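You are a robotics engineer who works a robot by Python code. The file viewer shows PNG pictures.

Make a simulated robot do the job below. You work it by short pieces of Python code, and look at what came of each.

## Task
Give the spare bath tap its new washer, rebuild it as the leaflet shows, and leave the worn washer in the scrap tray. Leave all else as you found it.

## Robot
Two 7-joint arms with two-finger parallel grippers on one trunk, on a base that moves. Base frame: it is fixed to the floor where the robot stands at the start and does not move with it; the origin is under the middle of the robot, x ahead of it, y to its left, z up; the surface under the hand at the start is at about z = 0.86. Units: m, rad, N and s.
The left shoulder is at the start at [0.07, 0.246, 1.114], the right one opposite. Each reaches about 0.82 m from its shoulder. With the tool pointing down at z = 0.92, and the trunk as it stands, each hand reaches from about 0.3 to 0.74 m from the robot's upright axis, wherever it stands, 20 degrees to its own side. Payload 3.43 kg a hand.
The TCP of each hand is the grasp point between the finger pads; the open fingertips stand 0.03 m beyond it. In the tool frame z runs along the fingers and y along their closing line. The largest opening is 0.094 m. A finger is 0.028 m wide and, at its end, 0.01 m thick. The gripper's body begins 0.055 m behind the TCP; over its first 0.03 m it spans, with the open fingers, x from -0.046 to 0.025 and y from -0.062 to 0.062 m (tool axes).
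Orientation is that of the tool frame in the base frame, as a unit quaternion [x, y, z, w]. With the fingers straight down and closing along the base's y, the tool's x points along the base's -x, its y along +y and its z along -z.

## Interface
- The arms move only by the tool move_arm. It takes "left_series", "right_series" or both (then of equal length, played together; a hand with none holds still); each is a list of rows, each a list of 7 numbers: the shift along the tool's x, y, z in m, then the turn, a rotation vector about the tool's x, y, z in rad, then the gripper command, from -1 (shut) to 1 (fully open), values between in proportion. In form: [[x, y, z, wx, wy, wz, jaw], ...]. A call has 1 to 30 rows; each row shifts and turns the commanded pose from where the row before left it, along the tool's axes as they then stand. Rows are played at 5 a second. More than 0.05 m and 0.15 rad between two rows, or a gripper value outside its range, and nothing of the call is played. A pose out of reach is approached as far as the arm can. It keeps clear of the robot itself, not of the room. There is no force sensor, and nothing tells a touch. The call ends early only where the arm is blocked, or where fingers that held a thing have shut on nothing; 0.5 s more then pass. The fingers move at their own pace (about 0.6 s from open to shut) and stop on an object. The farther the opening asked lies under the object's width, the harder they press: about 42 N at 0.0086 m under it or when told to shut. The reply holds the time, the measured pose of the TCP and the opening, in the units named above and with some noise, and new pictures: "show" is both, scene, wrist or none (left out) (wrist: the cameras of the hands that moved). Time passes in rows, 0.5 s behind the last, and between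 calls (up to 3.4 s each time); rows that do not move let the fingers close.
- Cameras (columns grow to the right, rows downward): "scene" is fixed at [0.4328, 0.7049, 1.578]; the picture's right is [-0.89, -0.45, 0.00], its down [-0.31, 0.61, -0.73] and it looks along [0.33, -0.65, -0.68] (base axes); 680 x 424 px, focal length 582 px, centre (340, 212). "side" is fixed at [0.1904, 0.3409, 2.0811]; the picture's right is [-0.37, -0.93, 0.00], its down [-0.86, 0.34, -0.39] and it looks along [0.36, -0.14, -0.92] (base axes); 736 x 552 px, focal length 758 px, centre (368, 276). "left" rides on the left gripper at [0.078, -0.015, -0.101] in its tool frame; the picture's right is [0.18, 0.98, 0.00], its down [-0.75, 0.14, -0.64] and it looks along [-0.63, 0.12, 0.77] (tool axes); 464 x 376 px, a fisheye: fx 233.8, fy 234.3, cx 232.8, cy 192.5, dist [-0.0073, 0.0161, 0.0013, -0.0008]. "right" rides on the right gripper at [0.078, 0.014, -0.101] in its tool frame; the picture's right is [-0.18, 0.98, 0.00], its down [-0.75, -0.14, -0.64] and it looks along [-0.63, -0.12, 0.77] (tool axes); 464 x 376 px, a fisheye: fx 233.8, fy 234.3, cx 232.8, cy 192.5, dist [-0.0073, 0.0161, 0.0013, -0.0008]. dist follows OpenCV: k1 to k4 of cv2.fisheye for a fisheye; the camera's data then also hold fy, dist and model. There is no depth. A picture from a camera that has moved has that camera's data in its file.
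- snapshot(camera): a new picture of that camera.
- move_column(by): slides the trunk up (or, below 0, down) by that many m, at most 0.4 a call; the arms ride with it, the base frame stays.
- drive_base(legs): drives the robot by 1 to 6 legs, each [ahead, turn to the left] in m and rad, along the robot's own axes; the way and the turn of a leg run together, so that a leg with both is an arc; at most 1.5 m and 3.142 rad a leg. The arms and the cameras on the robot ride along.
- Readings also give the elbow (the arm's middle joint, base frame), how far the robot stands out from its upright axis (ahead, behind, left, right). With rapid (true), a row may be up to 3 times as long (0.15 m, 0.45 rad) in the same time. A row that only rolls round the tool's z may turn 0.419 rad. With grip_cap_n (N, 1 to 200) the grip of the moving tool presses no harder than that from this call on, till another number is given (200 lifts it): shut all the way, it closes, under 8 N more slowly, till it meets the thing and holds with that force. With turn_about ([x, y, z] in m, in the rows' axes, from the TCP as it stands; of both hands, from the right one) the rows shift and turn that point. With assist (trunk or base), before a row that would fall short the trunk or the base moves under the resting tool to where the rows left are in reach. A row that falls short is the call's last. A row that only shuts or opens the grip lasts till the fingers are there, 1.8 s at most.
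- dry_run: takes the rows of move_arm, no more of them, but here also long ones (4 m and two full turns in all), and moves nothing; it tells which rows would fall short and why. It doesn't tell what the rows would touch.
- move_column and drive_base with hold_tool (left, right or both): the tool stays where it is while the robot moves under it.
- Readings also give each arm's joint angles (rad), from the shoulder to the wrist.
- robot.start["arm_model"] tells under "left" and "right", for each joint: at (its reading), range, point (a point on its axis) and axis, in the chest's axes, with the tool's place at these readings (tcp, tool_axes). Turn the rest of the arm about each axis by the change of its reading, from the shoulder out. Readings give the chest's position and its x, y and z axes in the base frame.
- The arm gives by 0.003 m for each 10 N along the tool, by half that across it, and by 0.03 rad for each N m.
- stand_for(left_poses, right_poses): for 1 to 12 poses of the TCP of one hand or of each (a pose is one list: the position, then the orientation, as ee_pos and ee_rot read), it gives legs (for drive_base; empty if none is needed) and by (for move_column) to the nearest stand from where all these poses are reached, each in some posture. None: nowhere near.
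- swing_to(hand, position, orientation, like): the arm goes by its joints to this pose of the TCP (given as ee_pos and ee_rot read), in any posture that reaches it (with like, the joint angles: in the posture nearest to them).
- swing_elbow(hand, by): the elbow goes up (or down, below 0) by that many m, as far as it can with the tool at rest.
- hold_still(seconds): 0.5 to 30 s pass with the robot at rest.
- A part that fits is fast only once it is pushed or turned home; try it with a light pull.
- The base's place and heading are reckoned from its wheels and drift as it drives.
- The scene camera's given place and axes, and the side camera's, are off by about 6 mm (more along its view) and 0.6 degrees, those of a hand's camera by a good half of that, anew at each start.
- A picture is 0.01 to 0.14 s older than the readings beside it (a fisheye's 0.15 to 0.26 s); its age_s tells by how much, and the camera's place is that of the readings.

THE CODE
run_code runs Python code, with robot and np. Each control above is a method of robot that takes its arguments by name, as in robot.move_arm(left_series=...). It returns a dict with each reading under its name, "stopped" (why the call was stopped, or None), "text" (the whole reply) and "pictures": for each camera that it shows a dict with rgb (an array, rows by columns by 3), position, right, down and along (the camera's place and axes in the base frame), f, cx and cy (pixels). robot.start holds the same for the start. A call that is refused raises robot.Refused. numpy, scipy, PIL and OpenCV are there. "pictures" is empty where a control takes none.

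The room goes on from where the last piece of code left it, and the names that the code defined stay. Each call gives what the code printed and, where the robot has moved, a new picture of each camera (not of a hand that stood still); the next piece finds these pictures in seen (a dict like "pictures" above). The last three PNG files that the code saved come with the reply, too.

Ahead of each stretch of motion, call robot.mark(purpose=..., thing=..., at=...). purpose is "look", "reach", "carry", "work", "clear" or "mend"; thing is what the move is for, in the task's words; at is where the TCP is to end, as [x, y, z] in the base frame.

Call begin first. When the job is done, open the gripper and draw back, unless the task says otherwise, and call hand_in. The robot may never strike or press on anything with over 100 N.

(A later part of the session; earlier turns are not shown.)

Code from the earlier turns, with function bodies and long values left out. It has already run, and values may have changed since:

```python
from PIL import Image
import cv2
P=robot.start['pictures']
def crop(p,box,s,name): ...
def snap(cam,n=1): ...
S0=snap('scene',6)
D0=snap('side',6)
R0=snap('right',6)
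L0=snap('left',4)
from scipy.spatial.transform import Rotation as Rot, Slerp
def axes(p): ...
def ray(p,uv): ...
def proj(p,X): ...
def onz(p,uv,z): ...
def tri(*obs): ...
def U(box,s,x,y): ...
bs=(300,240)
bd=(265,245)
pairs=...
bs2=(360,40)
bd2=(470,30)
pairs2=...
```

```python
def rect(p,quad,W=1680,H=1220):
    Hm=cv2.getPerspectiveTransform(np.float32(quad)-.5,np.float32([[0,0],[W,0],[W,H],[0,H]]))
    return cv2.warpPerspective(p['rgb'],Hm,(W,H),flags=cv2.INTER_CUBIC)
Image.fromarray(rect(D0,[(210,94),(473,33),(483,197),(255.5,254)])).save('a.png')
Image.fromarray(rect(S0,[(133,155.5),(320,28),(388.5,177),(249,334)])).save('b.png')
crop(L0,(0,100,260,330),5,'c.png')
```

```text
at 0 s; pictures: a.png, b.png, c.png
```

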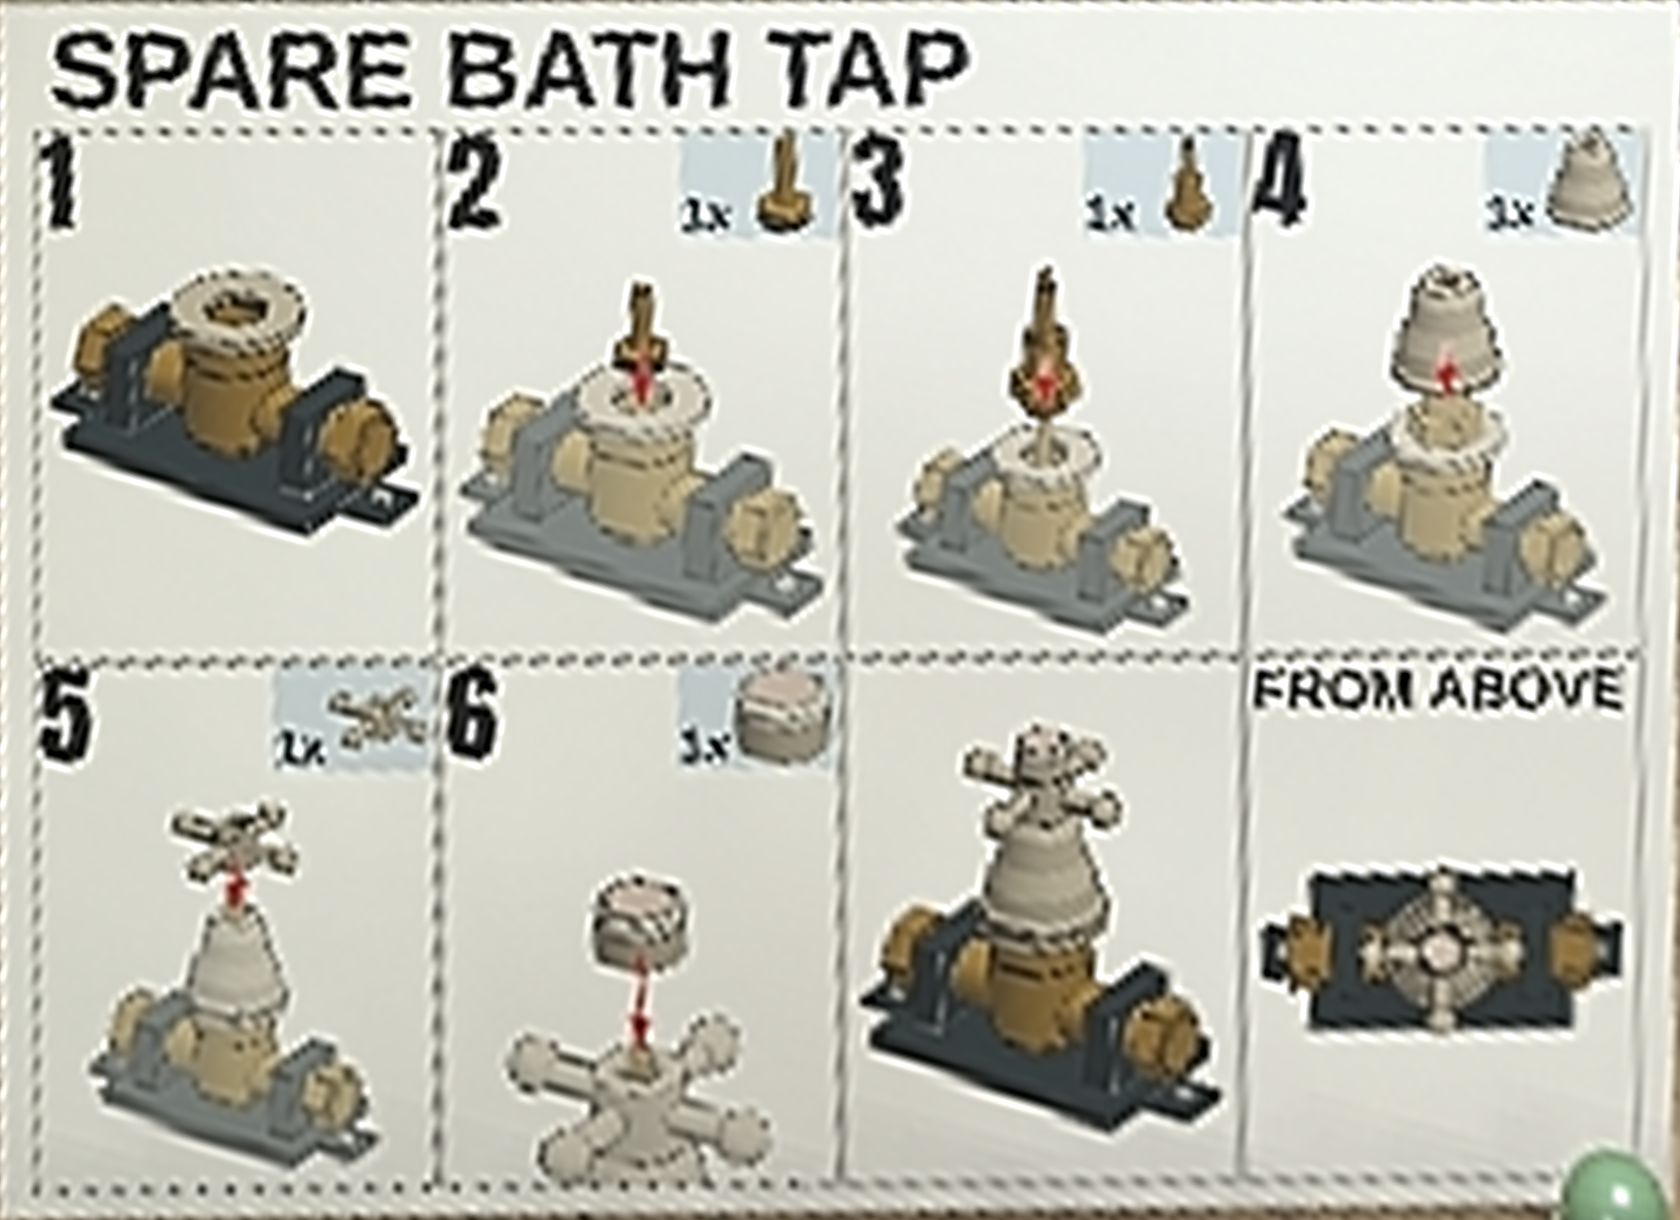

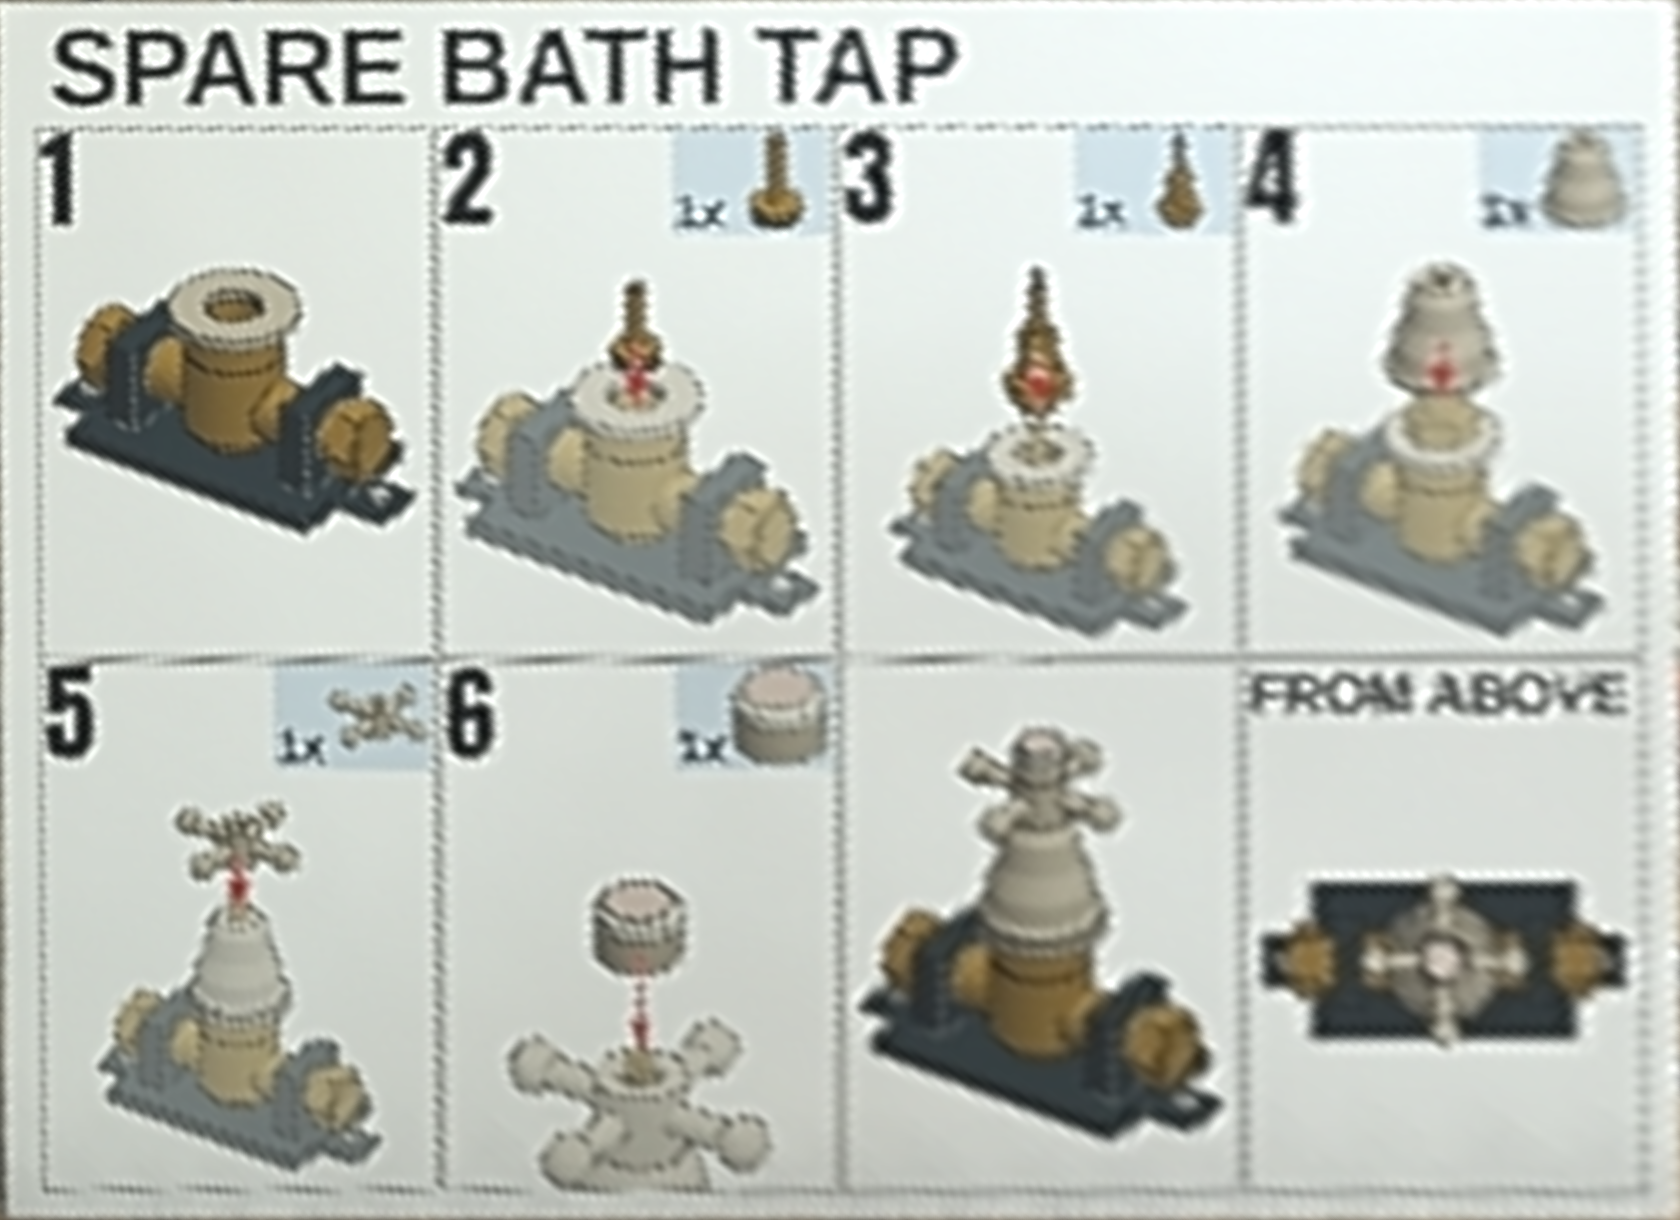

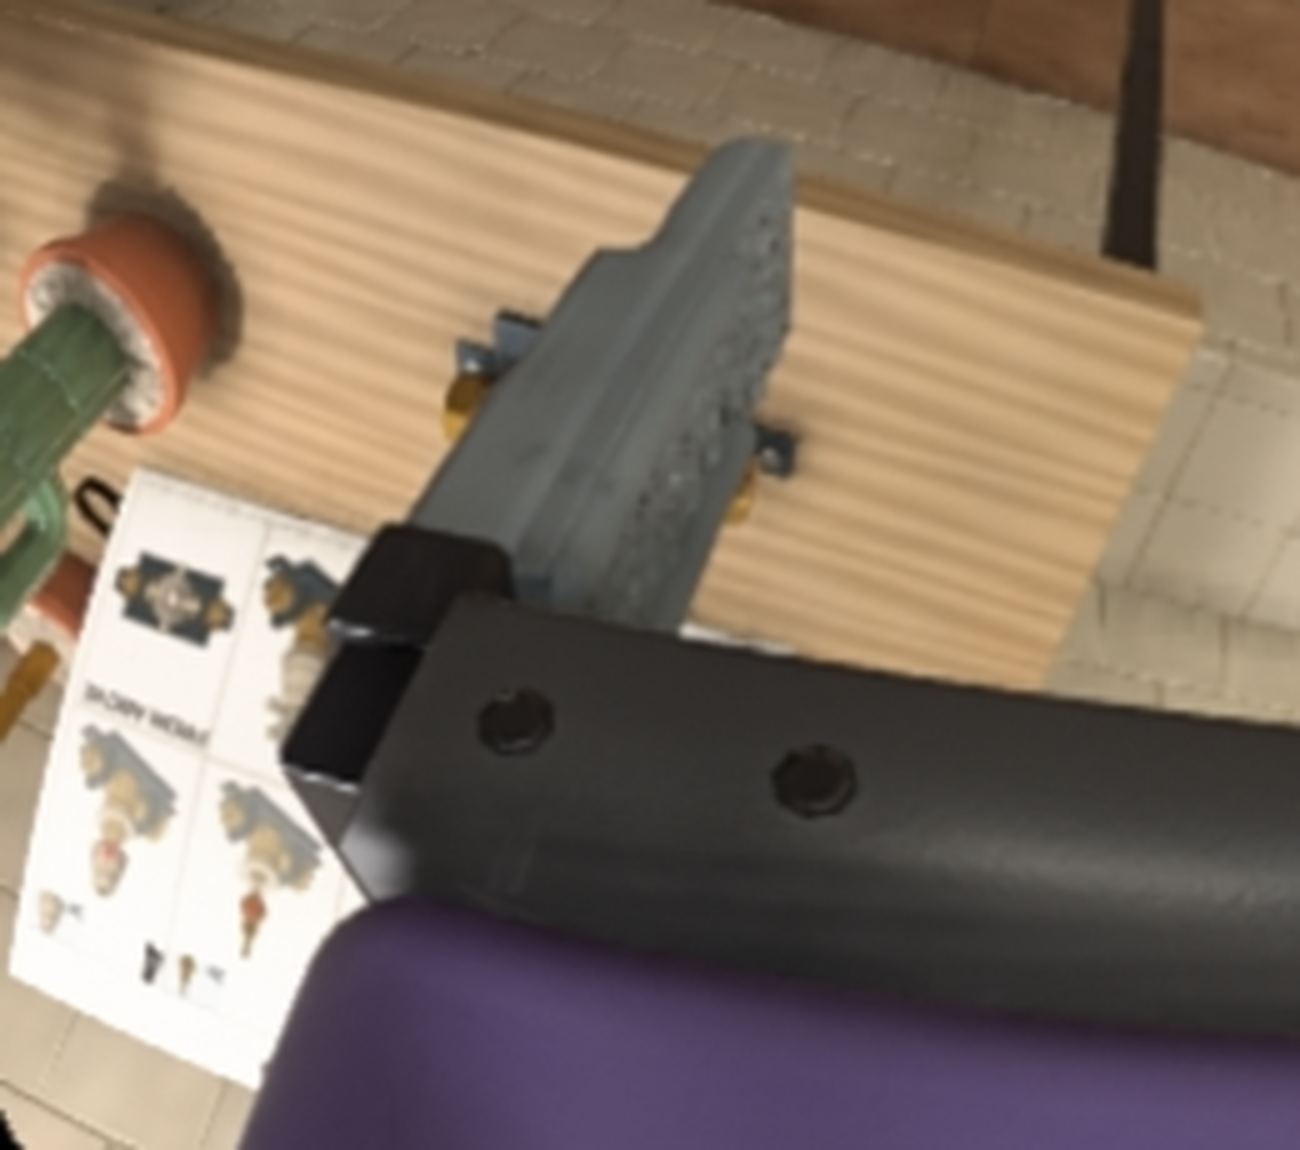

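```python
for uv in [(598,327),(640,420),(676,500)]: print('skirting',onz(D0,uv,0))
for uv in [(468,318),(510,338)]: print('skirting S',onz(S0,uv,0))
print('skirt R',onz(R0,(142,43),0),onz(R0,(139,2),0))
print('leg R',onz(D0,(607,385),0), 'legL',onz(L0,(231,82),0))
print('bottle top',tri((S0,U(bs2,5.5,577,175)),(R0,(320/3.2,20+635/3.2))))
print('post top',tri((S0,(351.5,44)),(D0,U(bd2,4.5,272,78))))
print('jumper',tri((R0,(325/3.2,20+180/3.2)),(D0,U(bd2,4.5,754,1138))),tri((R0,(325/3.2,20+180/3.2)),(S0,U(bs2,5.5,1047,638))))
print('cap',tri((R0,(446.5,158.8)),(D0,U(bd,10,546,298))),tri((R0,(446.5,158.8)),(S0,U(bs,7,430,160))))
for z in (0.1,0.2,0.3): print('base',z,[onz(D0,uv,z) for uv in [(525,496),(590,510),(480,518)]])
def Rz(a): return Rot.from_euler('z',a,degrees=True)
DOWN=Rot.from_quat([0,1,0,0])
def ori(yaw): return Rz(yaw)*DOWN
def pose(p,yaw): return list(p)+list(ori(yaw).as_quat())
Lp=[pose((.635,.243,1.12),-9),pose((.635,.243,.97),-9),pose((.60,.41,.893),-9),pose((.72,.40,.893),-9)]
for yt in (0,30,60):
  Rp=[pose((.635,.243,.965),yt),pose((.635,.243,1.05),yt),pose((.473,-.261,.91),0),pose((.84,-.38,.915),0)]
  print(yt,robot.stand_for(left_poses=Lp,right_poses=Rp)['text'])
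print(robot.dry_run(right_series=[[0.06,-0.19,0,0,0,0,1],[0,0,.2,0,0,0,1]]))
crop(L0,(0,0,464,376),3,'a.png'); crop(D0,(400,280,736,552),4,'b.png')
```

```text
skirting [ 0.6055 -0.5416  0.    ]
skirting [ 0.3232 -0.5194  0.    ]
skirting [ 0.1012 -0.5016  0.    ]
skirting S [ 0.583  -0.5297  0.    ]
skirting S [ 0.4381 -0.5148  0.    ]
skirt R [ 0.4041 -0.5161  0.    ] [ 0.1856 -0.4709  0.    ]
leg R [ 0.4441 -0.4827  0.    ] legL [0.5944 0.4644 0.    ]
bottle top (array([ 0.6784, -0.3316,  0.9849]), array([0.0039, 0.0039]))
post top (array([ 0.882 , -0.2311,  1.047 ]), array([0.0008, 0.0008]))
jumper (array([ 0.4688, -0.2557,  0.9032]), array([0.002, 0.002])) (array([ 0.471 , -0.2528,  0.9043]), array([0.0031, 0.0031]))
cap (array([0.6374, 0.2424, 1.0067]), array([0.0009, 0.0009])) (array([0.6363, 0.2391, 1.0096]), array([0.0018, 0.0018]))
base 0.1 [array([ 0.2554, -0.112 ,  0.1   ]), array([ 0.1644, -0.2483,  0.1   ]), array([0.2494, 0.0161, 0.1   ])]
base 0.2 [array([ 0.2521, -0.0892,  0.2   ]), array([ 0.1658, -0.2186,  0.2   ]), array([0.2464, 0.0325, 0.2   ])]
base 0.3 [array([ 0.2489, -0.0663,  0.3   ]), array([ 0.1671, -0.1888,  0.3   ]), array([0.2434, 0.0489, 0.3   ])]
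0 legs: [[0.0, 0.464], [0.3354, 0.0], [0.0, 0.059]]
by: 0.1
30 legs: [[0.0, 0.464], [0.3354, 0.0], [0.0, 0.059]]
by: 0.1
60 legs: [[0.0, 0.464], [0.3354, 0.0], [0.0, 0.059]]
by: 0.1
{'stopped': None, 'text': 'right hand would fall short: row 1, 2 (row 1: joint 7 at its end (1 is at the shoulder); short by 0.06 m and 0.017 rad; another posture of the arm reaches the last pose; with assist the robot looks for a place from which the rows are in reach)', 'right hand would fall short': 'row 1, 2 (row 1: joint 7 at its end (1 is at the shoulder); short by 0.06 m and 0.017 rad; another posture of the arm reaches the last pose; with assist the robot looks for a place from which the rows are in reach)', 'pictures': {}}
at 0 s; pictures: scene, side, a.png, b.png
```

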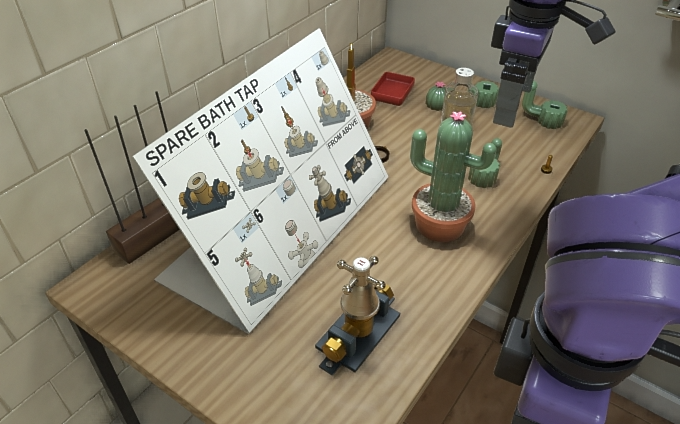

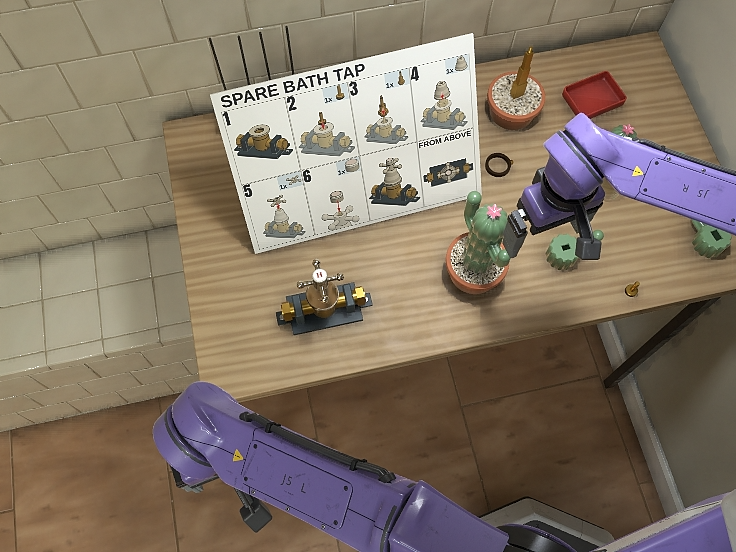

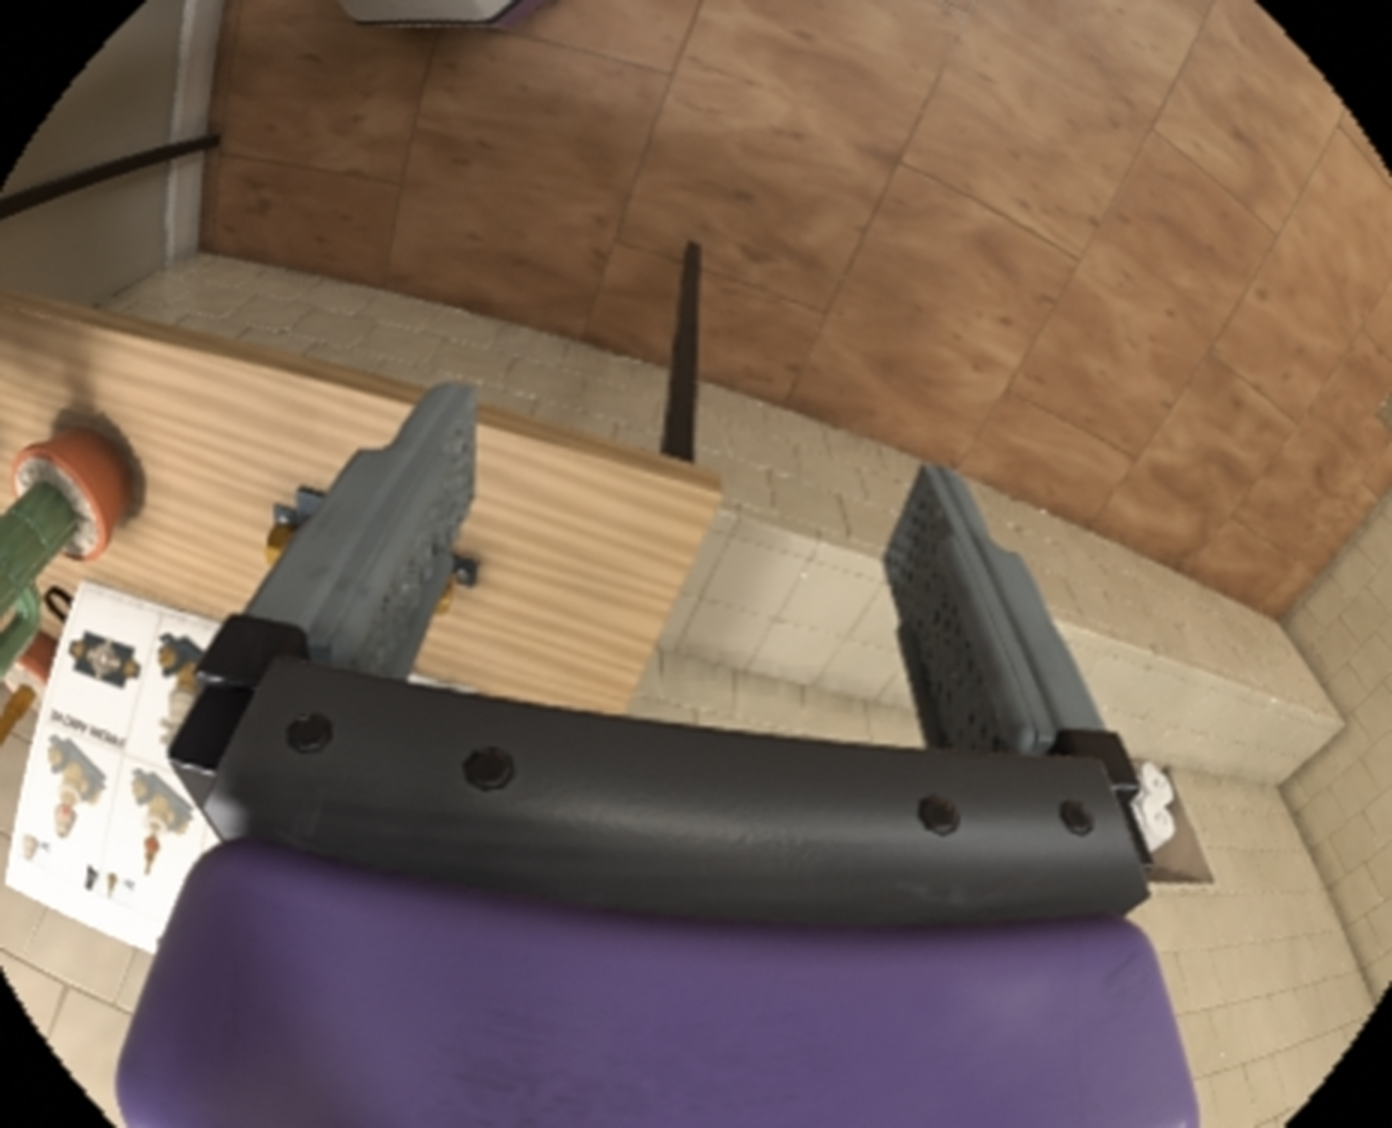

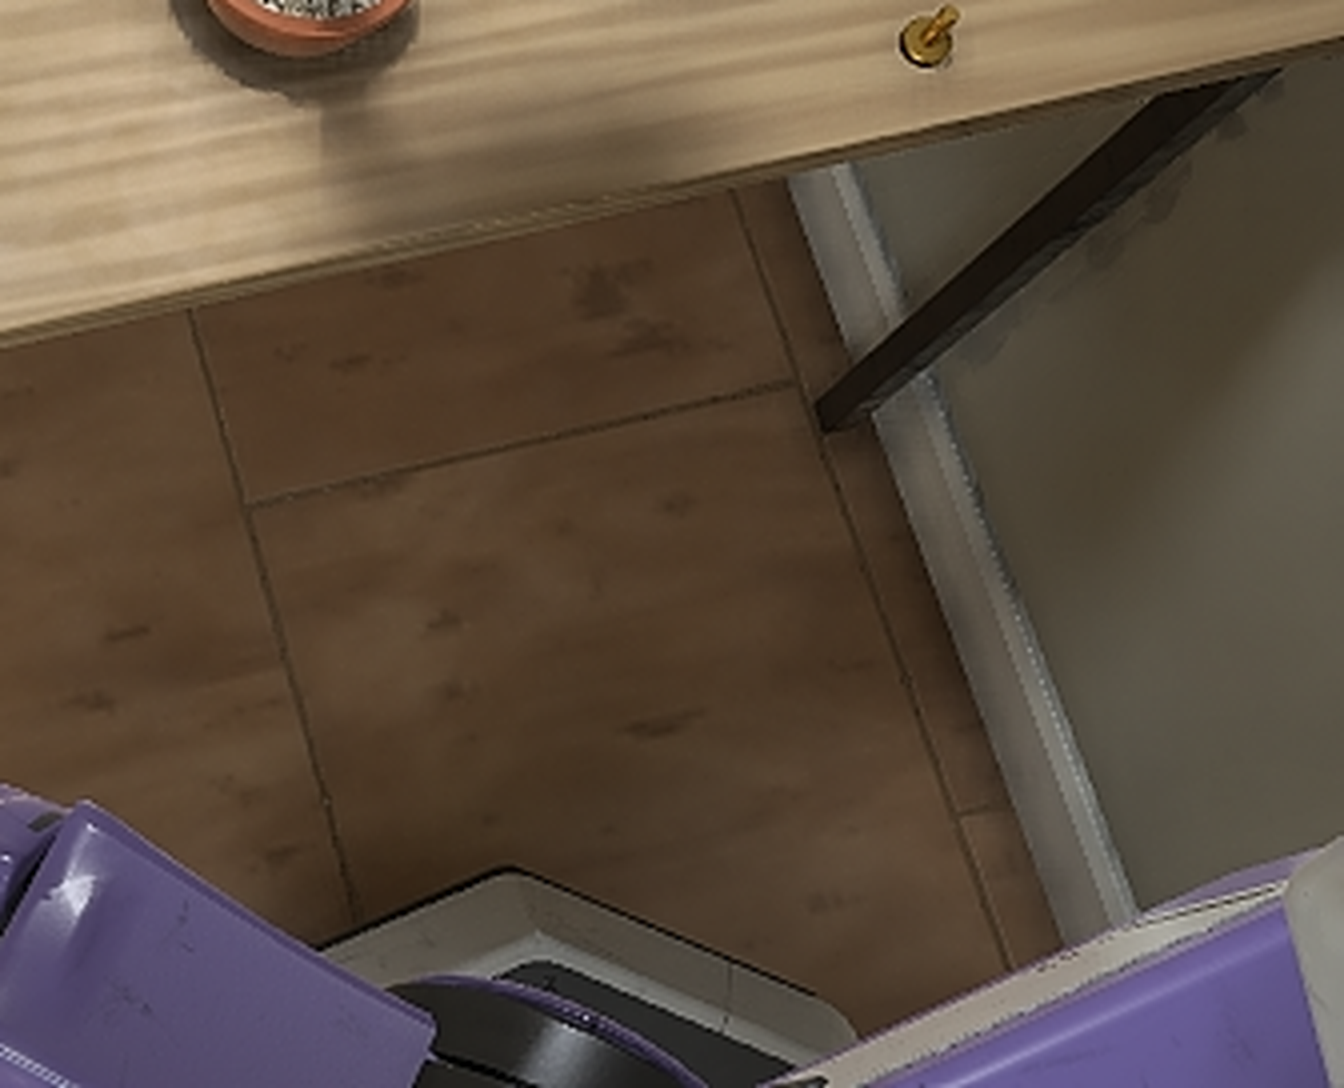

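```python
AM=robot.start['arm_model']
def rodr(a,t):
    K=np.array([[0,-a[2],a[1]],[a[2],0,-a[0]],[-a[1],a[0],0]]); return np.eye(3)+np.sin(t)*K+(1-np.cos(t))*K@K
AMn={h:{k:np.array(v,float) for k,v in AM[h].items()} for h in AM}
for h in AMn: AMn[h]['axis']/=np.linalg.norm(AMn[h]['axis'],axis=1)[:,None]
def fk(h,q):
    m=AMn[h]; R=np.eye(3); t=np.zeros(3); pts=[]; axs=[]
    for i in range(7):
        pts.append(R@m['point'][i]+t); axs.append(R@m['axis'][i])
        Ri=rodr(m['axis'][i],q[i]-m['at'][i]); ti=m['point'][i]-Ri@m['point'][i]
        t=R@ti+t; R=R@Ri
    return R@m['tcp']+t, R@m['tool_axes'].T, np.array(pts), np.array(axs)
def ik(h,p,Rm,q0,it=60,mid=0.0):
    m=AMn[h]; lo,hi=m['range'].T; q=np.array(q0,float)
    for k in range(it):
        P_,R_,pts,axs=fk(h,q)
        e=np.r_[p-P_,0.3*Rot.from_matrix(Rm@R_.T).as_rotvec()]
        if np.linalg.norm(e)<2e-4: break
        J=np.r_[np.cross(axs,P_-pts).T,0.3*axs.T]
        free=np.ones(7,bool)
        for _ in range(3):
            Jf=J*free
            dq=Jf.T@np.linalg.solve(Jf@Jf.T+2e-4*np.eye(6),e)
            bad=((q<=lo+1e-6)&(dq<0))|((q>=hi-1e-6)&(dq>0))
            if not bad.any(): break
            free&=~bad
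        dq*=min(1,0.3/max(abs(dq).max(),1e-9)); q=np.clip(q+dq,lo,hi)
    return q,np.linalg.norm(e)
def sols(h,p,R,stand,n=25):
    x,y,hd,cz=stand; B=Rz(hd); c=np.array([x,y,cz])
    pl=B.inv().apply(np.array(p)-c); Rl=(B.inv()*R).as_matrix(); out=[]
    lo,hi=AMn[h]['range'].T; rng=np.random.default_rng(0)
    for i in range(n):
        q0=AMn[h]['at'] if i==0 else rng.uniform(lo,hi)
        q,e=ik(h,pl,Rl,q0)
        if e<1e-3: out.append((i,q,B.apply(fk(h,q)[2][3])+c))
    return out
import time; t0=time.time()
for stand in [(0.2,0.05,0,1.2),(0.24,0.06,5,1.2)]:
  print('STAND',stand)
  for nm,p,yw in [('tap',(.635,.243,.97),45),('new',(.473,-.261,.91),0),('tray',(.83,-.38,.915),0)]:
    s=sols('right',p,ori(yw),stand); print(nm,len(s))
    for i,q,e in s[:6]: print('   ',i,q.round(2),e.round(2))
print(time.time()-t0)
for nm,p,yw in [('tap',(.635,.243,1.12),-9),('tap',(.635,.243,.97),-9),('a',(.60,.41,.893),-9),('b',(.70,.40,.893),-9),('c',(.6,.1,.893),-9)]:
    s=sols('left',p,ori(yw),(0,0,0,1.114),3); print(nm,len(s))
    for i,q,e in s[:6]: print('   ',i,q.round(2),e.round(2))
```

```text
STAND (0.2, 0.05, 0, 1.2)
tap 8
    5 [ 1.78 -0.38  1.18  1.03 -0.7  -1.53  0.97] [ 0.53 -0.06  1.24]
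    7 [ 1.83 -0.4   1.12  1.03 -0.63 -1.48  0.93] [ 0.52 -0.06  1.25]
    13 [ 1.09 -0.4   2.03  1.03 -0.01  2.31  2.73] [ 0.5  -0.06  1.09]
    14 [ 1.09 -0.4   2.03  1.03 -1.46 -2.31  1.29] [ 0.5  -0.06  1.09]
    15 [ 1.32 -0.33  1.74  1.03  0.56  2.04  3.  ] [ 0.53 -0.07  1.14]
    17 [ 1.09 -0.4   2.03  1.03 -1.46 -2.31  1.29] [ 0.5  -0.06  1.09]
new 0
tray 10
    4 [1.02 0.59 2.56 0.81 0.1  2.06 2.4 ] [ 0.5  -0.34  1.09]
    5 [ 1.31  0.74  1.79  0.81 -1.19 -1.76  0.6 ] [ 0.5  -0.37  1.15]
    7 [ 1.46 -0.12 -1.43  0.81 -2.1   1.66  1.94] [ 0.56 -0.19  1.17]
    9 [ 1.37 -0.12 -1.65  0.81  2.3  -1.77 -0.14] [ 0.56 -0.19  1.14]
    11 [ 1.36  0.75  1.66  0.81 -1.12 -1.72  0.59] [ 0.5  -0.37  1.15]
    14 [ 1.71  0.65  0.81  0.81 -0.59 -1.41  0.4 ] [ 0.51 -0.35  1.21]
STAND (0.24, 0.06, 5, 1.2)
tap 13
    0 [ 1.99 -0.26  1.05  1.37  1.79  1.3  -2.83] [ 0.58 -0.06  1.3 ]
    4 [ 0.79 -0.34  2.21  1.37 -0.77  2.84  2.32] [ 0.52 -0.04  1.03]
    5 [ 1.81 -0.18  1.22  1.37 -0.81 -1.48  1.18] [ 0.6  -0.08  1.26]
    6 [ 1.61 -0.13  1.42  1.37  1.12  1.71 -2.87] [ 0.61 -0.09  1.21]
    7 [ 2.19 -0.4   0.85  1.37 -0.3  -1.11  0.8 ] [ 0.54 -0.03  1.33]
    10 [ 2.2  -0.4   0.85  1.37  2.24  1.11 -2.94] [ 0.54 -0.03  1.34]
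new 0
tray 12
    1 [ 2.1   0.42 -0.22  1.22  2.86  0.97  2.51] [ 0.58 -0.28  1.31]
    4 [0.77 0.94 2.57 1.22 0.36 2.06 2.56] [ 0.5  -0.39  1.09]
    5 [ 0.84  1.    2.41  1.22 -1.33 -1.98  0.79] [ 0.49 -0.4   1.1 ]
    7 [ 1.44 -0.19 -1.47  1.22 -2.01  1.69  1.67] [ 0.61 -0.13  1.16]
    9 [ 1.54 -0.17 -1.33  1.22  1.98 -1.58 -0.48] [ 0.62 -0.13  1.18]
    11 [ 1.1   1.09  1.98  1.22 -1.21 -1.79  0.74] [ 0.5  -0.41  1.14]
1.453953504562378
tap 2
    0 [ 2.31 -0.15 -0.31  0.8   0.93 -1.89  0.33] [0.3  0.21 1.29]
    1 [ 2.31 -0.14 -0.31  0.8   2.86  1.89  2.26] [0.3  0.21 1.29]
tap 2
    0 [ 2.2  -0.21 -0.32  1.07  0.81 -1.41  0.06] [0.32 0.2  1.26]
    1 [ 2.23 -0.06 -0.08  1.07  2.86  1.37  2.55] [0.32 0.23 1.27]
a 2
    0 [ 2.1   0.08 -0.41  1.15  0.7  -1.19 -0.32] [0.33 0.28 1.24]
    1 [ 2.15  0.24 -0.18  1.15  2.85  1.15  2.36] [0.32 0.32 1.24]
b 0
c 2
    0 [ 2.18 -0.39 -0.07  1.19  0.66 -1.16  0.25] [0.31 0.14 1.24]
    1 [ 2.17 -0.23  0.14  1.19  2.85  1.13  2.94] [0.32 0.18 1.25]
at 0 s; pictures: none, as the robot has not moved
```

```python
def rel_rows(p,R,targets,jaw):
    rows=[]
    for (p2,R2) in targets:
        rows.append(list(R.inv().apply(np.array(p2)-p))+list((R.inv()*R2).as_rotvec())+[jaw]); p=np.array(p2);R=R2
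    return [[float(a) for a in r] for r in rows]
st=robot.start
def test(stand,h,tg):
    x,y,hd,cz=stand; B=Rz(hd); c=np.array([x,y,cz])
    T=[(B.inv().apply(np.array(p)-c)+[0,0,1.1138],B.inv()*R) for p,R in tg]
    r=robot.dry_run(**{h+'_series':rel_rows(np.array(st[h+'_ee_pos']),Rot.from_quat(st[h+'_ee_rot']),T,0.0)})
    print(r['text'])
    q=AMn[h]['at'].copy(); p0=np.array(st[h+'_ee_pos']);R0_=Rot.from_quat(st[h+'_ee_rot'])
    for (p,R),(pw,_) in zip(T,tg):
        sl=Slerp([0,1],Rot.concatenate([R0_,R]))
        for s in np.linspace(0,1,15): q,e=ik(h,p0+(p-p0)*s-[0,0,1.1138],sl(s).as_matrix(),q)
        p0,R0_=p,R
        print('  ',pw,q.round(2),(B.apply(fk(h,q)[2][3])+c).round(2),round(e,4))
tgR=[((.58,0,1.25),ori(-20)),((.635,.243,1.12),ori(10)),((.635,.243,.97),ori(10)),((.635,.2,1.18),ori(0)),((.68,-.05,1.2),ori(-40)),((.79,-.37,1.15),ori(-75)),((.83,-.38,.915),ori(-75)),((.79,-.37,1.10),ori(-75)),((.473,-.261,1.05),ori(-85)),((.473,-.261,.91),ori(-85)),((.52,-.24,1.18),ori(-70)),((.6,0,1.2),ori(-25)),((.635,.243,1.12),ori(10))]
tgL=[((.635,.243,1.10),ori(-9)),((.635,.243,1.02),ori(36)),((.70,.405,1.06),ori(36)),((.70,.405,.893),ori(36)),((.592,.422,.893),ori(-9)),((.635,.243,.99),ori(-9)),((.58,.47,1.12),ori(-9))]
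for stand in [(0.17,0.15,20,1.23),(0.17,0.18,20,1.23),(0.15,0.14,15,1.22)]:
    print(stand); test(stand,'right',tgR); test(stand,'left',tgL)
```

```text
(0.17, 0.15, 20, 1.23)
right hand would fall short: row 9, 10, 11 (row 9: joint 2 at its end (1 is at the shoulder); short by 0.033 m and 0.017 rad; another posture of the arm reaches the last pose; with assist the robot looks for a place from which the rows are in reach)
   (0.58, 0, 1.25) [ 2.96  1.23  0.79  2.2   1.38  2.29 -2.4 ] [ 0.45 -0.29  1.34] 0.0
   (0.635, 0.243, 1.12) [ 2.21  0.45  1.07  1.77  1.65  1.56 -2.33] [ 0.57 -0.08  1.38] 0.0
   (0.635, 0.243, 0.97) [ 1.94  0.4   0.95  1.78  1.5   1.25 -2.12] [ 0.6  -0.05  1.31] 0.0002
   (0.635, 0.2, 1.18) [ 2.37  0.58  1.05  1.82  1.68  1.7  -2.29] [ 0.54 -0.12  1.4 ] 0.0
   (0.68, -0.05, 1.2) [ 2.9   1.25  0.57  1.98  1.25  2.14 -2.27] [ 0.46 -0.29  1.33] 0.0
   (0.79, -0.37, 1.15) [ 2.7   1.38  0.53  1.01  0.92  2.15 -2.69] [ 0.47 -0.3   1.28] 0.0002
   (0.83, -0.38, 0.915) [ 1.59  1.13  0.76  0.56  1.89  1.41 -2.6 ] [ 0.54 -0.25  1.21] 0.0
   (0.79, -0.37, 1.1) [ 2.63  1.45  0.56  1.07  0.96  2.03 -2.6 ] [ 0.46 -0.31  1.26] 0.0
   (0.473, -0.261, 1.05) [ 1.69  2.57  1.57  2.46  0.81  2.15 -2.17] [ 0.17 -0.31  1.2 ] 0.0238
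   (0.473, -0.261, 0.91) [ 0.81  2.38  1.42  2.4   1.22  0.82 -1.49] [ 0.26 -0.31  1.36] 0.0
   (0.52, -0.24, 1.18) [ 1.46  2.4   2.12  2.33  1.09  2.35 -2.44] [ 0.21 -0.33  1.27] 0.0
   (0.6, 0, 1.2) [ 1.37  1.3   2.33  2.24  0.68  2.78 -2.58] [ 0.51 -0.28  1.23] 0.0
   (0.635, 0.243, 1.12) [ 1.39  0.49  1.99  1.77  0.49  2.5  -2.72] [ 0.61 -0.07  1.19] 0.0
left hand would fall short: row 1, 2, 3, 7 (row 1: the arm would meet the robot's body; short by 0.457 m and 0.436 rad; another posture of the arm reaches the last pose; with assist the robot looks for a place from which the rows are in reach)
   (0.635, 0.243, 1.1) [ 2.57 -0.4   0.56  1.42  0.32 -1.22  0.51] [0.35 0.34 1.43] 0.0001
   (0.635, 0.243, 1.02) [ 2.38 -0.4   0.56  1.43  0.11 -1.03  1.33] [0.38 0.35 1.4 ] 0.0001
   (0.7, 0.405, 1.06) [ 2.24 -0.14  0.4   1.2   0.08 -1.26  1.12] [0.39 0.44 1.39] 0.0
   (0.7, 0.405, 0.893) [ 1.87 -0.21  0.3   1.07 -0.05 -0.97  1.03] [0.44 0.44 1.29] 0.0
   (0.592, 0.422, 0.893) [ 2.11 -0.01  0.37  1.67 -0.44 -0.64  0.4 ] [0.4  0.48 1.35] 0.0
   (0.635, 0.243, 0.99) [ 2.23 -0.32  0.64  1.42 -0.17 -1.01  0.7 ] [0.4  0.38 1.38] 0.0
   (0.58, 0.47, 1.12) [ 2.61  0.29  0.46  1.78 -0.21 -1.22  0.42] [0.28 0.53 1.46] 0.0
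(0.17, 0.18, 20, 1.23)
right hand would fall short: row 7, 9, 10, 11 (row 7: the arm is stretched; short by 0.012 m and 0.0 rad; another posture of the arm reaches the last pose; with assist the robot looks for a place from which the rows are in reach)
   (0.58, 0, 1.25) [ 2.96  1.36  0.83  2.21  1.17  2.51 -2.58] [ 0.45 -0.28  1.31] 0.0
   (0.635, 0.243, 1.12) [ 2.2   0.57  1.1   1.86  1.57  1.61 -2.35] [ 0.57 -0.08  1.37] 0.0
   (0.635, 0.243, 0.97) [ 1.92  0.53  0.98  1.86  1.4   1.3  -2.13] [ 0.6  -0.06  1.3 ] 0.0002
   (0.635, 0.2, 1.18) [ 2.36  0.7   1.09  1.9   1.6   1.77 -2.32] [ 0.54 -0.12  1.39] 0.0
   (0.68, -0.05, 1.2) [ 2.9   1.39  0.63  1.98  1.04  2.33 -2.42] [ 0.45 -0.28  1.29] 0.0
   (0.79, -0.37, 1.15) [ 2.61  1.34  0.55  0.86  0.99  2.12 -2.79] [ 0.47 -0.27  1.29] 0.0
   (0.83, -0.38, 0.915) [ 1.34  1.01  0.88  0.19  1.98  1.54 -2.83] [ 0.55 -0.19  1.17] 0.0048
   (0.79, -0.37, 1.1) [ 1.74  0.96  0.74  0.03  1.57  2.03 -3.  ] [ 0.57 -0.18  1.24] 0.0521
   (0.473, -0.261, 1.05) [ 1.29  1.17  0.97  0.03  1.57  2.22 -3.  ] [ 0.53 -0.23  1.18] 0.321
   (0.473, -0.261, 0.91) [ 0.62  1.05  1.77  0.03  1.57  1.89 -3.  ] [ 0.5  -0.22  1.1 ] 0.2757
   (0.52, -0.24, 1.18) [ 1.93  0.92  0.25  0.03  1.69  2.38 -3.  ] [ 0.57 -0.18  1.27] 0.3373
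   (0.6, 0, 1.2) [ 1.85  0.06  0.43  0.03  1.74  2.47 -3.  ] [0.59 0.07 1.28] 0.3336
   (0.635, 0.243, 1.12) [ 1.67 -0.4   1.03  0.03  1.38  2.18 -3.  ] [0.51 0.19 1.24] 0.2135
left hand would fall short: row 1, 2, 3, 4 (row 1: the arm would meet the robot's body; short by 0.487 m and 0.436 rad; another posture of the arm reaches the last pose; with assist the robot looks for a place from which the rows are in reach)
   (0.635, 0.243, 1.1) [ 2.52 -0.4   0.64  1.36  0.23 -1.25  0.63] [0.36 0.37 1.43] 0.0002
   (0.635, 0.243, 1.02) [ 2.32 -0.4   0.65  1.38 -0.   -1.08  1.47] [0.39 0.38 1.39] 0.0002
   (0.7, 0.405, 1.06) [ 2.22 -0.13  0.51  1.2  -0.02 -1.28  1.23] [0.4  0.47 1.38] 0.0
   (0.7, 0.405, 0.893) [ 1.86 -0.21  0.4   1.06 -0.17 -0.99  1.15] [0.44 0.46 1.28] 0.0
   (0.592, 0.422, 0.893) [ 2.08 -0.01  0.45  1.67 -0.57 -0.69  0.56] [0.41 0.51 1.35] 0.0
   (0.635, 0.243, 0.99) [ 2.17 -0.32  0.73  1.36 -0.27 -1.07  0.83] [0.41 0.41 1.36] 0.0
   (0.58, 0.47, 1.12) [ 2.56  0.32  0.59  1.79 -0.29 -1.26  0.57] [0.29 0.57 1.45] 0.0
(0.15, 0.14, 15, 1.22)
right hand would fall short: row 7 (row 7: the arm is stretched; short by 0.018 m and 0.0 rad; another posture of the arm reaches the last pose; with assist the robot looks for a place from which the rows are in reach)
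   (0.58, 0, 1.25) [ 2.97  0.91  0.68  2.04  1.69  1.97 -2.4 ] [ 0.39 -0.28  1.4 ] 0.0
   (0.635, 0.243, 1.12) [ 2.26  0.23  0.98  1.55  1.84  1.51 -2.49] [ 0.52 -0.06  1.39] 0.0
   (0.635, 0.243, 0.97) [ 2.    0.18  0.88  1.58  1.74  1.2  -2.28] [ 0.55 -0.04  1.32] 0.0002
   (0.635, 0.2, 1.18) [ 2.41  0.35  0.96  1.61  1.87  1.63 -2.44] [ 0.49 -0.1   1.42] 0.0
   (0.68, -0.05, 1.2) [ 2.81  0.89  0.51  1.81  1.64  1.82 -2.25] [ 0.42 -0.27  1.39] 0.0
   (0.79, -0.37, 1.15) [ 2.44  0.98  0.29  0.8   1.62  1.88 -2.65] [ 0.47 -0.27  1.33] 0.0002
   (0.83, -0.38, 0.915) [ 1.49  0.84  0.6   0.29  2.15  1.5  -2.7 ] [ 0.53 -0.22  1.18] 0.0091
   (0.79, -0.37, 1.1) [ 2.42  0.98  0.16  0.88  1.81  1.69 -2.57] [ 0.47 -0.28  1.32] 0.0
   (0.473, -0.261, 1.05) [ 2.97  0.16 -0.92  2.39  2.86  0.65 -2.39] [ 0.36 -0.13  1.49] 0.042
   (0.473, -0.261, 0.91) [ 2.78  0.57 -0.91  2.38  2.86  0.12 -2.21] [ 0.42 -0.22  1.43] 0.0
   (0.52, -0.24, 1.18) [ 2.97 -0.14 -0.91  2.08  2.86  1.39 -3.  ] [ 0.34 -0.05  1.5 ] 0.0553
   (0.6, 0, 1.2) [ 2.97 -0.11 -0.1   1.88  2.86  1.42 -2.99] [ 0.35 -0.03  1.5 ] 0.0529
   (0.635, 0.243, 1.12) [ 2.66 -0.26  0.4   1.55  2.83  1.23 -2.93] [0.41 0.04 1.45] 0.0
left hand would fall short: row 1, 2, 3, 6, 7 (row 1: the arm would meet the robot's body; short by 0.401 m and 0.332 rad; another posture of the arm reaches the last pose; with assist the robot looks for a place from which the rows are in reach)
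   (0.635, 0.243, 1.1) [ 2.6  -0.4   0.41  1.44  0.46 -1.24  0.42] [0.34 0.32 1.43] 0.0001
   (0.635, 0.243, 1.02) [ 2.43 -0.4   0.42  1.46  0.28 -1.03  1.2 ] [0.37 0.33 1.4 ] 0.0001
   (0.7, 0.405, 1.06) [ 2.28 -0.13  0.23  1.21  0.24 -1.26  1.02] [0.39 0.41 1.39] 0.0
   (0.7, 0.405, 0.893) [ 1.92 -0.18  0.16  1.1   0.14 -0.95  0.92] [0.44 0.41 1.29] 0.0
   (0.592, 0.422, 0.893) [ 2.17 -0.    0.24  1.69 -0.25 -0.61  0.23] [0.4  0.45 1.36] 0.0
   (0.635, 0.243, 0.99) [ 2.3  -0.3   0.51  1.45  0.01 -0.98  0.57] [0.39 0.36 1.38] 0.0
   (0.58, 0.47, 1.12) [ 2.69  0.24  0.28  1.77 -0.06 -1.19  0.28] [0.28 0.49 1.46] 0.0
at 0 s; pictures: scene, side
```

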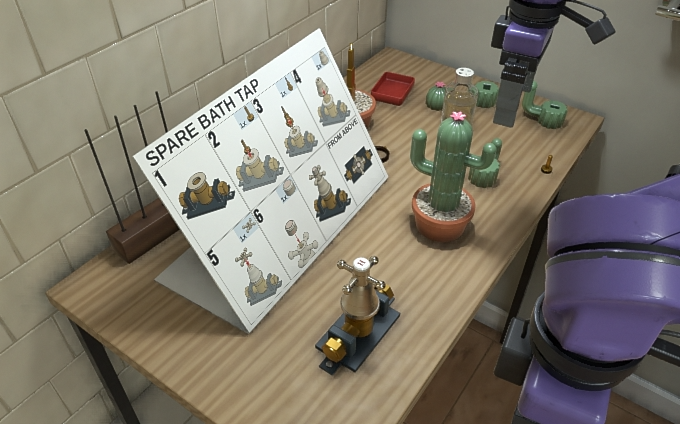

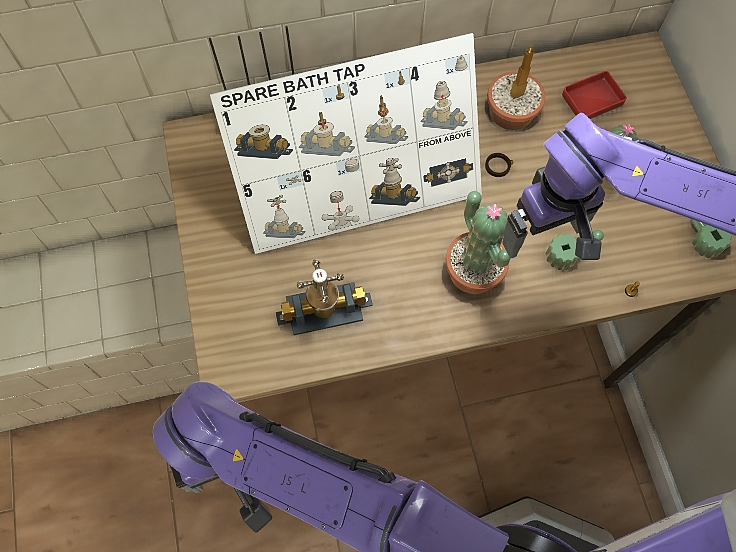

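```python
def lean(yaw,az,deg):
    # fingers point outward along azimuth az by deg
    ax=np.array([np.sin(np.radians(az)),-np.cos(np.radians(az)),0]); return Rot.from_rotvec(ax*np.radians(deg))*ori(yaw)
print(lean(0,0,20).apply([0,0,1]))
tgR=[((.60,0,1.22),ori(-20)),((.635,.243,1.12),ori(5)),((.635,.243,.97),ori(5)),((.635,.2,1.18),ori(0)),((.68,-.05,1.2),ori(-40)),((.78,-.36,1.13),lean(-60,-25,15)),((.835,-.38,.915),lean(-60,-25,22)),((.76,-.36,1.10),lean(-60,-25,12)),((.473,-.261,1.02),ori(-75)),((.473,-.261,.91),ori(-75)),((.54,-.2,1.18),ori(-60)),((.6,0,1.2),ori(-25)),((.635,.243,1.12),ori(5))]
def test2(stand):
    x,y,hd,cz=stand; B=Rz(hd); c=np.array([x,y,cz]); kw={}
    for h,tg in (('left',[((.55,.5,1.2),ori(0))]+tgL),('right',[tgR[0]]*(len(tgL)+1))):
        T=[(B.inv().apply(np.array(p)-c)+[0,0,1.1138],B.inv()*R) for p,R in tg]
        kw[h+'_series']=rel_rows(np.array(st[h+'_ee_pos']),Rot.from_quat(st[h+'_ee_rot']),T,0.0)
    print(robot.dry_run(**kw)['text'])
for stand in [(0.11,0.12,10,1.22),(0.12,0.14,8,1.22)]:
    print(stand); test(stand,'right',tgR); test(stand,'left',tgL); test2(stand)
```

```text
[ 0.342   0.     -0.9397]
(0.11, 0.12, 10, 1.22)
every row is in reach
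   (0.6, 0, 1.22) [ 2.66  0.68  0.77  1.79  1.78  1.78 -2.44] [ 0.38 -0.25  1.42] 0.0
   (0.635, 0.243, 1.12) [ 2.15 -0.    0.99  1.18  1.86  1.61 -2.61] [ 0.47 -0.04  1.36] 0.0
   (0.635, 0.243, 0.97) [ 1.89 -0.03  0.91  1.21  1.79  1.31 -2.43] [ 0.49 -0.03  1.29] 0.0001
   (0.635, 0.2, 1.18) [ 2.28  0.11  0.99  1.27  1.87  1.71 -2.62] [ 0.45 -0.08  1.4 ] 0.0
   (0.68, -0.05, 1.2) [ 2.54  0.64  0.67  1.53  1.76  1.76 -2.32] [ 0.4  -0.24  1.41] 0.0
   (0.78, -0.36, 1.13) [ 2.38  0.95  0.46  1.05  1.61  1.46 -2.5 ] [ 0.4  -0.31  1.33] 0.0
   (0.835, -0.38, 0.915) [ 1.61  0.82  0.73  0.62  1.92  0.92 -2.46] [ 0.47 -0.27  1.21] 0.0001
   (0.76, -0.36, 1.1) [ 2.4   1.01  0.43  1.14  1.59  1.45 -2.47] [ 0.39 -0.32  1.32] 0.0
   (0.473, -0.261, 1.02) [ 2.41  2.21  0.92  2.37  0.27  2.54 -2.41] [ 0.18 -0.37  1.09] 0.0
   (0.473, -0.261, 0.91) [ 2.46  2.41  0.61  2.28  0.14  2.23 -2.34] [ 0.15 -0.33  1.05] 0.0001
   (0.54, -0.2, 1.18) [ 2.92  1.56  0.68  2.1   0.79  2.57 -2.37] [ 0.3  -0.39  1.24] 0.0
   (0.6, 0, 1.2) [ 2.45  0.81  1.01  1.83  1.54  1.89 -2.29] [ 0.4  -0.27  1.38] 0.0
   (0.635, 0.243, 1.12) [ 2.04  0.05  1.16  1.18  1.63  1.72 -2.59] [ 0.48 -0.05  1.34] 0.0
left hand would fall short: row 1, 2, 6 (row 1: the arm would meet the robot's body; short by 0.021 m and 0.017 rad; another posture of the arm reaches the last pose; with assist the robot looks for a place from which the rows are in reach)
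   (0.635, 0.243, 1.1) [ 2.53 -0.4   0.21  1.38  0.58 -1.28  0.32] [0.33 0.29 1.42] 0.0
   (0.635, 0.243, 1.02) [ 2.38 -0.4   0.21  1.4   0.45 -1.07  1.07] [0.36 0.29 1.39] 0.0001
   (0.7, 0.405, 1.06) [ 2.21 -0.12  0.04  1.09  0.41 -1.32  0.93] [0.39 0.38 1.37] 0.0
   (0.7, 0.405, 0.893) [ 1.85 -0.14 -0.01  0.96  0.34 -1.04  0.83] [0.42 0.38 1.27] 0.0
   (0.592, 0.422, 0.893) [ 2.14  0.01  0.1   1.6  -0.01 -0.64  0.03] [0.39 0.42 1.35] 0.0
   (0.635, 0.243, 0.99) [ 2.28 -0.3   0.31  1.39  0.2  -1.    0.41] [0.37 0.32 1.38] 0.0
   (0.58, 0.47, 1.12) [ 2.67  0.16  0.08  1.68  0.11 -1.19  0.11] [0.28 0.45 1.46] 0.0
every row is in reach
(0.12, 0.14, 8, 1.22)
every row is in reach
   (0.6, 0, 1.22) [ 2.68  0.7   0.77  1.82  1.77  1.78 -2.46] [ 0.37 -0.25  1.42] 0.0
   (0.635, 0.243, 1.12) [ 2.17  0.02  1.01  1.26  1.86  1.59 -2.6 ] [ 0.47 -0.04  1.37] 0.0
   (0.635, 0.243, 0.97) [ 1.91 -0.01  0.92  1.29  1.79  1.29 -2.41] [ 0.5  -0.03  1.3 ] 0.0001
   (0.635, 0.2, 1.18) [ 2.3   0.14  1.    1.33  1.87  1.69 -2.61] [ 0.45 -0.08  1.4 ] 0.0
   (0.68, -0.05, 1.2) [ 2.55  0.65  0.67  1.55  1.76  1.76 -2.35] [ 0.4  -0.23  1.41] 0.0
   (0.78, -0.36, 1.13) [ 2.34  0.93  0.48  1.01  1.64  1.46 -2.55] [ 0.4  -0.3   1.33] 0.0
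   (0.835, -0.38, 0.915) [ 1.57  0.78  0.77  0.54  1.95  0.95 -2.54] [ 0.47 -0.25  1.2 ] 0.0002
   (0.76, -0.36, 1.1) [ 2.37  0.99  0.45  1.1   1.61  1.45 -2.52] [ 0.39 -0.31  1.32] 0.0
   (0.473, -0.261, 1.02) [ 2.97  0.25 -0.7   2.34  2.83  0.59 -2.44] [ 0.31 -0.17  1.49] 0.0
   (0.473, -0.261, 0.91) [ 2.61  0.48 -0.6   2.26  2.86  0.22 -2.27] [ 0.39 -0.22  1.42] 0.0002
   (0.54, -0.2, 1.18) [ 2.97 -0.06 -0.51  1.96  2.86  1.34 -2.88] [ 0.3  -0.08  1.5 ] 0.0358
   (0.6, 0, 1.2) [ 2.97 -0.11  0.04  1.82  2.86  1.37 -2.94] [ 0.3  -0.05  1.5 ] 0.0087
   (0.635, 0.243, 1.12) [ 2.51 -0.38  0.39  1.26  2.81  1.37 -2.96] [0.38 0.05 1.42] 0.0
left hand would fall short: row 1, 2, 6 (row 1: the arm would meet the robot's body; short by 0.02 m and 0.017 rad; another posture of the arm reaches the last pose; with assist the robot looks for a place from which the rows are in reach)
   (0.635, 0.243, 1.1) [ 2.58 -0.4   0.23  1.45  0.58 -1.25  0.35] [0.33 0.3  1.43] 0.0
   (0.635, 0.243, 1.02) [ 2.43 -0.4   0.24  1.47  0.45 -1.03  1.1 ] [0.36 0.3  1.4 ] 0.0001
   (0.7, 0.405, 1.06) [ 2.29 -0.11  0.05  1.22  0.39 -1.25  0.93] [0.39 0.39 1.39] 0.0
   (0.7, 0.405, 0.893) [ 1.92 -0.14  0.    1.11  0.31 -0.95  0.83] [0.44 0.39 1.29] 0.0002
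   (0.592, 0.422, 0.893) [ 2.18  0.02  0.1   1.69 -0.05 -0.58  0.07] [0.41 0.43 1.36] 0.0
   (0.635, 0.243, 0.99) [ 2.32 -0.29  0.34  1.46  0.18 -0.96  0.45] [0.39 0.33 1.39] 0.0
   (0.58, 0.47, 1.12) [ 2.74  0.18  0.08  1.78  0.08 -1.15  0.15] [0.29 0.46 1.47] 0.0
every row is in reach
at 0 s; pictures: scene, side
```

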